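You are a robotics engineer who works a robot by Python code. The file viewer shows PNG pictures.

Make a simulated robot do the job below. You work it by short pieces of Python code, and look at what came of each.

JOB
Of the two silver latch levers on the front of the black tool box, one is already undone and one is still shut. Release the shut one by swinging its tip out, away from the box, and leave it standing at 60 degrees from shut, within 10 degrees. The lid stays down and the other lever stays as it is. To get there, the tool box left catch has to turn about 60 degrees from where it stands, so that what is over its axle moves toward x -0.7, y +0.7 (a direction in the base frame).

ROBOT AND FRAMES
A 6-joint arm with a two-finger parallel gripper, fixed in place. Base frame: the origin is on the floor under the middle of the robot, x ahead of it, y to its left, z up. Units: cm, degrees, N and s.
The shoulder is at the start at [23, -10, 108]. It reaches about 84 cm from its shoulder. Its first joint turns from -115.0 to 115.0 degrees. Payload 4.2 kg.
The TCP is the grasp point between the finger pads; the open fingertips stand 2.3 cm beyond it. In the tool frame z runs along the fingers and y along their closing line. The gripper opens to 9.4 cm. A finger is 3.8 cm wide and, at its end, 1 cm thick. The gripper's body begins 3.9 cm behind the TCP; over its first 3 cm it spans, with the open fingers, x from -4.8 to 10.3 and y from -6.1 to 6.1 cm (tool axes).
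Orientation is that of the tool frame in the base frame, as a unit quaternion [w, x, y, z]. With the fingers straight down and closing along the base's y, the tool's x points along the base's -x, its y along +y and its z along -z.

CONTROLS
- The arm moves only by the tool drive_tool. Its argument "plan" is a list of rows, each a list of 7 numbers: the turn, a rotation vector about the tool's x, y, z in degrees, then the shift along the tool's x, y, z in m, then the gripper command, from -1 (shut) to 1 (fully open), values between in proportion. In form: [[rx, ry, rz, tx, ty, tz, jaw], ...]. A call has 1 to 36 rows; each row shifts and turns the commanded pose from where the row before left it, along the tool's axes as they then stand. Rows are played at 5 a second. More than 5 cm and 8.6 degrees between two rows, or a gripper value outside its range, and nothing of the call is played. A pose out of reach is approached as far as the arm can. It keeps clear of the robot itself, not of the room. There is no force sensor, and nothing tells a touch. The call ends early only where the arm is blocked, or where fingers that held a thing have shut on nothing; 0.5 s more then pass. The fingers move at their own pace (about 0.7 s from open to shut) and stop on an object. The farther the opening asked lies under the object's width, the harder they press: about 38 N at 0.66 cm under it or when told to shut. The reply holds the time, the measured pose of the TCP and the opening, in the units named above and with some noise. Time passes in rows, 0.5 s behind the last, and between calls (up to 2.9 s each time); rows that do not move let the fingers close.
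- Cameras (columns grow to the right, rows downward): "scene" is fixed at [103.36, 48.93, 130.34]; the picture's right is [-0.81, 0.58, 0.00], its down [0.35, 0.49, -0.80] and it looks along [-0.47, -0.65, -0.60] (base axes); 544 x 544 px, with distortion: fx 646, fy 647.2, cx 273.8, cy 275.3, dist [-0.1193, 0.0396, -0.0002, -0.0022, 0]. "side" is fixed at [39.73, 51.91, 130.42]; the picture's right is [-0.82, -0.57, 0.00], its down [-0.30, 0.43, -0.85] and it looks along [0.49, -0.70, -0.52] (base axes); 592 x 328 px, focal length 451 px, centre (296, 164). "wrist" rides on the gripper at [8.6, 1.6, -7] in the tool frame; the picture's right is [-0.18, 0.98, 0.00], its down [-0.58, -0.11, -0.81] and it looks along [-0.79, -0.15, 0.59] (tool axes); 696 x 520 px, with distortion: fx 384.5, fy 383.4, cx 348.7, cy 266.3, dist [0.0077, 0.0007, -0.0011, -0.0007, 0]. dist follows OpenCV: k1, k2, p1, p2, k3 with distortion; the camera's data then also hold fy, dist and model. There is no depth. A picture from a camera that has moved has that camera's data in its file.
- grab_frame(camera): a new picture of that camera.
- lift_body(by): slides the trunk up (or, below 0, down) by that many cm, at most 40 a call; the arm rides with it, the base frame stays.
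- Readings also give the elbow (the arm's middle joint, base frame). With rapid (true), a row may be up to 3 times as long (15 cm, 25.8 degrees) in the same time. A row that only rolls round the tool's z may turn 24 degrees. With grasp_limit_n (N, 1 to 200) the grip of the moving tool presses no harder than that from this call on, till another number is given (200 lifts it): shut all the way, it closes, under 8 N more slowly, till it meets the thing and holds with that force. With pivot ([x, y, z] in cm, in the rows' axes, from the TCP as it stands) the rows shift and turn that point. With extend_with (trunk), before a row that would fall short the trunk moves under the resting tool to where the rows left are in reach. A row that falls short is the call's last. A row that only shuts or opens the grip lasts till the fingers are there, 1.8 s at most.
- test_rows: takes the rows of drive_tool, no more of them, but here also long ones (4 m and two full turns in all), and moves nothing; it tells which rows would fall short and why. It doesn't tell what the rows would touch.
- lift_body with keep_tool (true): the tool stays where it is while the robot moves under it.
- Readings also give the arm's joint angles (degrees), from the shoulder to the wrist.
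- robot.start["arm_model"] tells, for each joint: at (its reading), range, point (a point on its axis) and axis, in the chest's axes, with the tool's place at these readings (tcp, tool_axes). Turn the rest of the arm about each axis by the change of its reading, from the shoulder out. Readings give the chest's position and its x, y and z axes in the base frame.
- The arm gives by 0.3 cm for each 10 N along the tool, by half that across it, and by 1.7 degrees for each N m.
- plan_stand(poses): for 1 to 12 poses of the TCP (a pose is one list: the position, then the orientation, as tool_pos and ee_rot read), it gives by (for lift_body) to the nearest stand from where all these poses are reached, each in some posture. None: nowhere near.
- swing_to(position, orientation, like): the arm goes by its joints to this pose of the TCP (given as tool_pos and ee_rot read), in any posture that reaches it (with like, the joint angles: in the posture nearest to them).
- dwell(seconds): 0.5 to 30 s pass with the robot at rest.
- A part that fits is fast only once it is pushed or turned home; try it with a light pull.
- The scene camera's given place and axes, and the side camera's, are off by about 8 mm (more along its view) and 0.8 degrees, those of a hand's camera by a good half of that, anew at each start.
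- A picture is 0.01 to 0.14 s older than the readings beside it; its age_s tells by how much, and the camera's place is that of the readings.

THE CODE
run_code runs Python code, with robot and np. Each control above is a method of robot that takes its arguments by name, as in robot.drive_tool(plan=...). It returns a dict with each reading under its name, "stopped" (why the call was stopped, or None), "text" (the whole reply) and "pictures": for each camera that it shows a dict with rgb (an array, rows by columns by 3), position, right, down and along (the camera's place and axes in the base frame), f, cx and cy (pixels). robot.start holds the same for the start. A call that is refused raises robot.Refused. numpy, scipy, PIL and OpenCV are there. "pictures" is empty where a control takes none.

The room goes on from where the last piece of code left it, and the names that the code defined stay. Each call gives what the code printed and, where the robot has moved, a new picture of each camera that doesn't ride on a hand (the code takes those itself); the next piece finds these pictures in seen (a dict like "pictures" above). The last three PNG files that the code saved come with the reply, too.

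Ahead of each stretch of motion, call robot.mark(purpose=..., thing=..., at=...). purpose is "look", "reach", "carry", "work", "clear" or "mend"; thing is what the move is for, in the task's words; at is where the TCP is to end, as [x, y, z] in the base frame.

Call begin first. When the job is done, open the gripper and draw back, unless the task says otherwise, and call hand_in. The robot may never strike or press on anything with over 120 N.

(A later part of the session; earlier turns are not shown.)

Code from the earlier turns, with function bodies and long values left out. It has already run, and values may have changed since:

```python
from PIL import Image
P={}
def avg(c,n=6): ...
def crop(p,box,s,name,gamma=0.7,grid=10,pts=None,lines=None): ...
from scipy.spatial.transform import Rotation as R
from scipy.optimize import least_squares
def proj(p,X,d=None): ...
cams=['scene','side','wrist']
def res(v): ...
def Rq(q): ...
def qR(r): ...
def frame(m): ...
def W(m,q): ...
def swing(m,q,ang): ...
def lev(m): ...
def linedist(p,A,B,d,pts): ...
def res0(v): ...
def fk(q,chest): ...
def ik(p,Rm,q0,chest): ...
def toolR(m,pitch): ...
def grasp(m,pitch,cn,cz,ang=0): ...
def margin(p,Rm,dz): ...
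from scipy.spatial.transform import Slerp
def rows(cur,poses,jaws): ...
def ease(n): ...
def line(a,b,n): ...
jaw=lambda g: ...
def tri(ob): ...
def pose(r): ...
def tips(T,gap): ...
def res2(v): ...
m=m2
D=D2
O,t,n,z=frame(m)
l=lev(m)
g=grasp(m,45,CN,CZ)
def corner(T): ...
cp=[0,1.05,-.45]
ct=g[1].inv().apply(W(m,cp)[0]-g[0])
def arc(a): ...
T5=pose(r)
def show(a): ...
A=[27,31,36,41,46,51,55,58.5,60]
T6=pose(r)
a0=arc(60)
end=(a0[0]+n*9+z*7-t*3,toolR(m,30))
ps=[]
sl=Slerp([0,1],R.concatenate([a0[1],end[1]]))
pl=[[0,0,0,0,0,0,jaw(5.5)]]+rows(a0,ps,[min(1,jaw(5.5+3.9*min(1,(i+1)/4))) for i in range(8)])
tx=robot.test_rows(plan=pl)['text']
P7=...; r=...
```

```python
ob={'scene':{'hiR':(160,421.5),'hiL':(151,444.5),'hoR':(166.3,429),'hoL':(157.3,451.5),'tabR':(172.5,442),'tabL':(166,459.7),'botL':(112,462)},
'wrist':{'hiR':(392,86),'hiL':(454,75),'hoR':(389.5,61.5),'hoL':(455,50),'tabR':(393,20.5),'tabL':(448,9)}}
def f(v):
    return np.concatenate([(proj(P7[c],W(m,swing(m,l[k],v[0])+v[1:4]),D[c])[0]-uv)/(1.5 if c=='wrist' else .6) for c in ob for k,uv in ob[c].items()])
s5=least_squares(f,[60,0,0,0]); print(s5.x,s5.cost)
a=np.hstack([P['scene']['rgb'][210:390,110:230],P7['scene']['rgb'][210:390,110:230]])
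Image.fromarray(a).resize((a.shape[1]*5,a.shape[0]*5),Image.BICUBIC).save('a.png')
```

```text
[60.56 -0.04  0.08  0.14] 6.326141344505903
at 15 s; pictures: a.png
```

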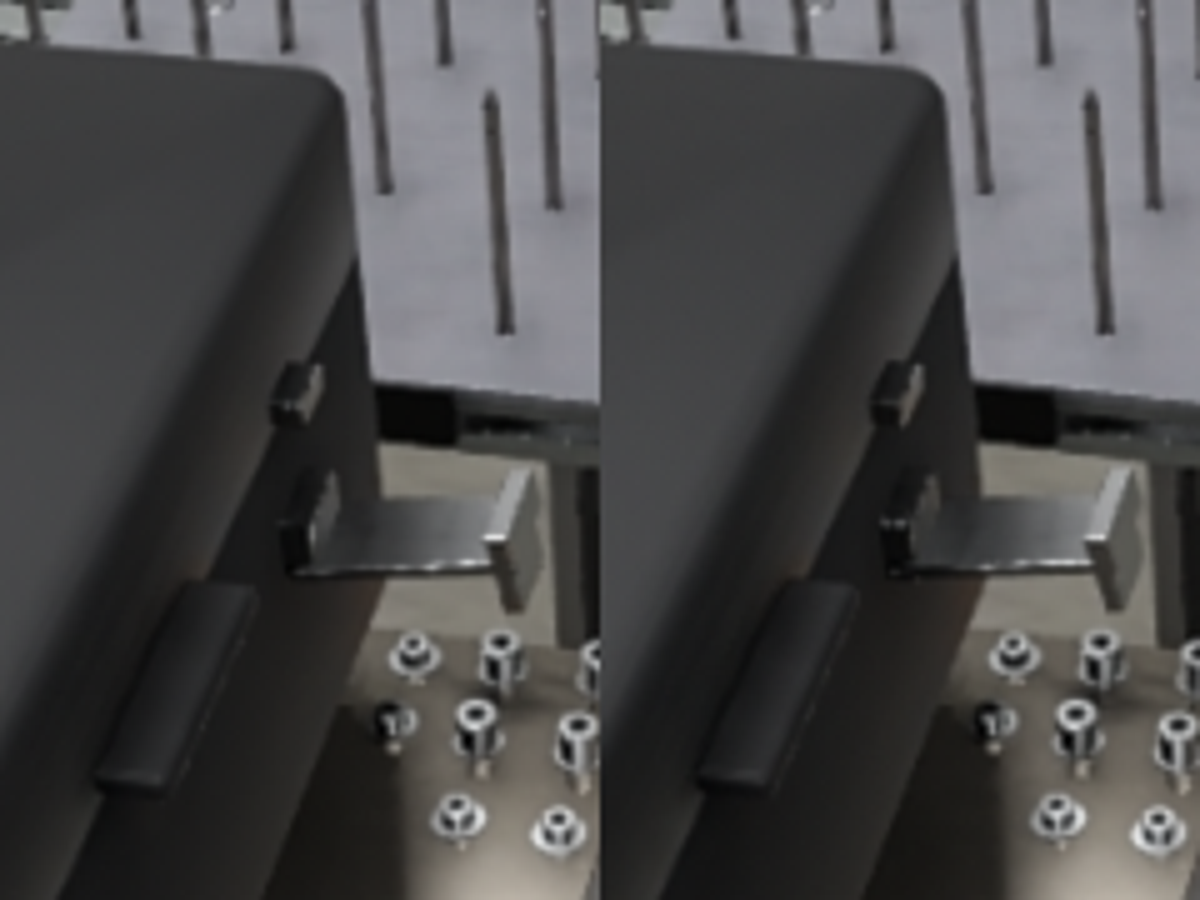

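Request:
hand_in()

```text
Handed in.
```

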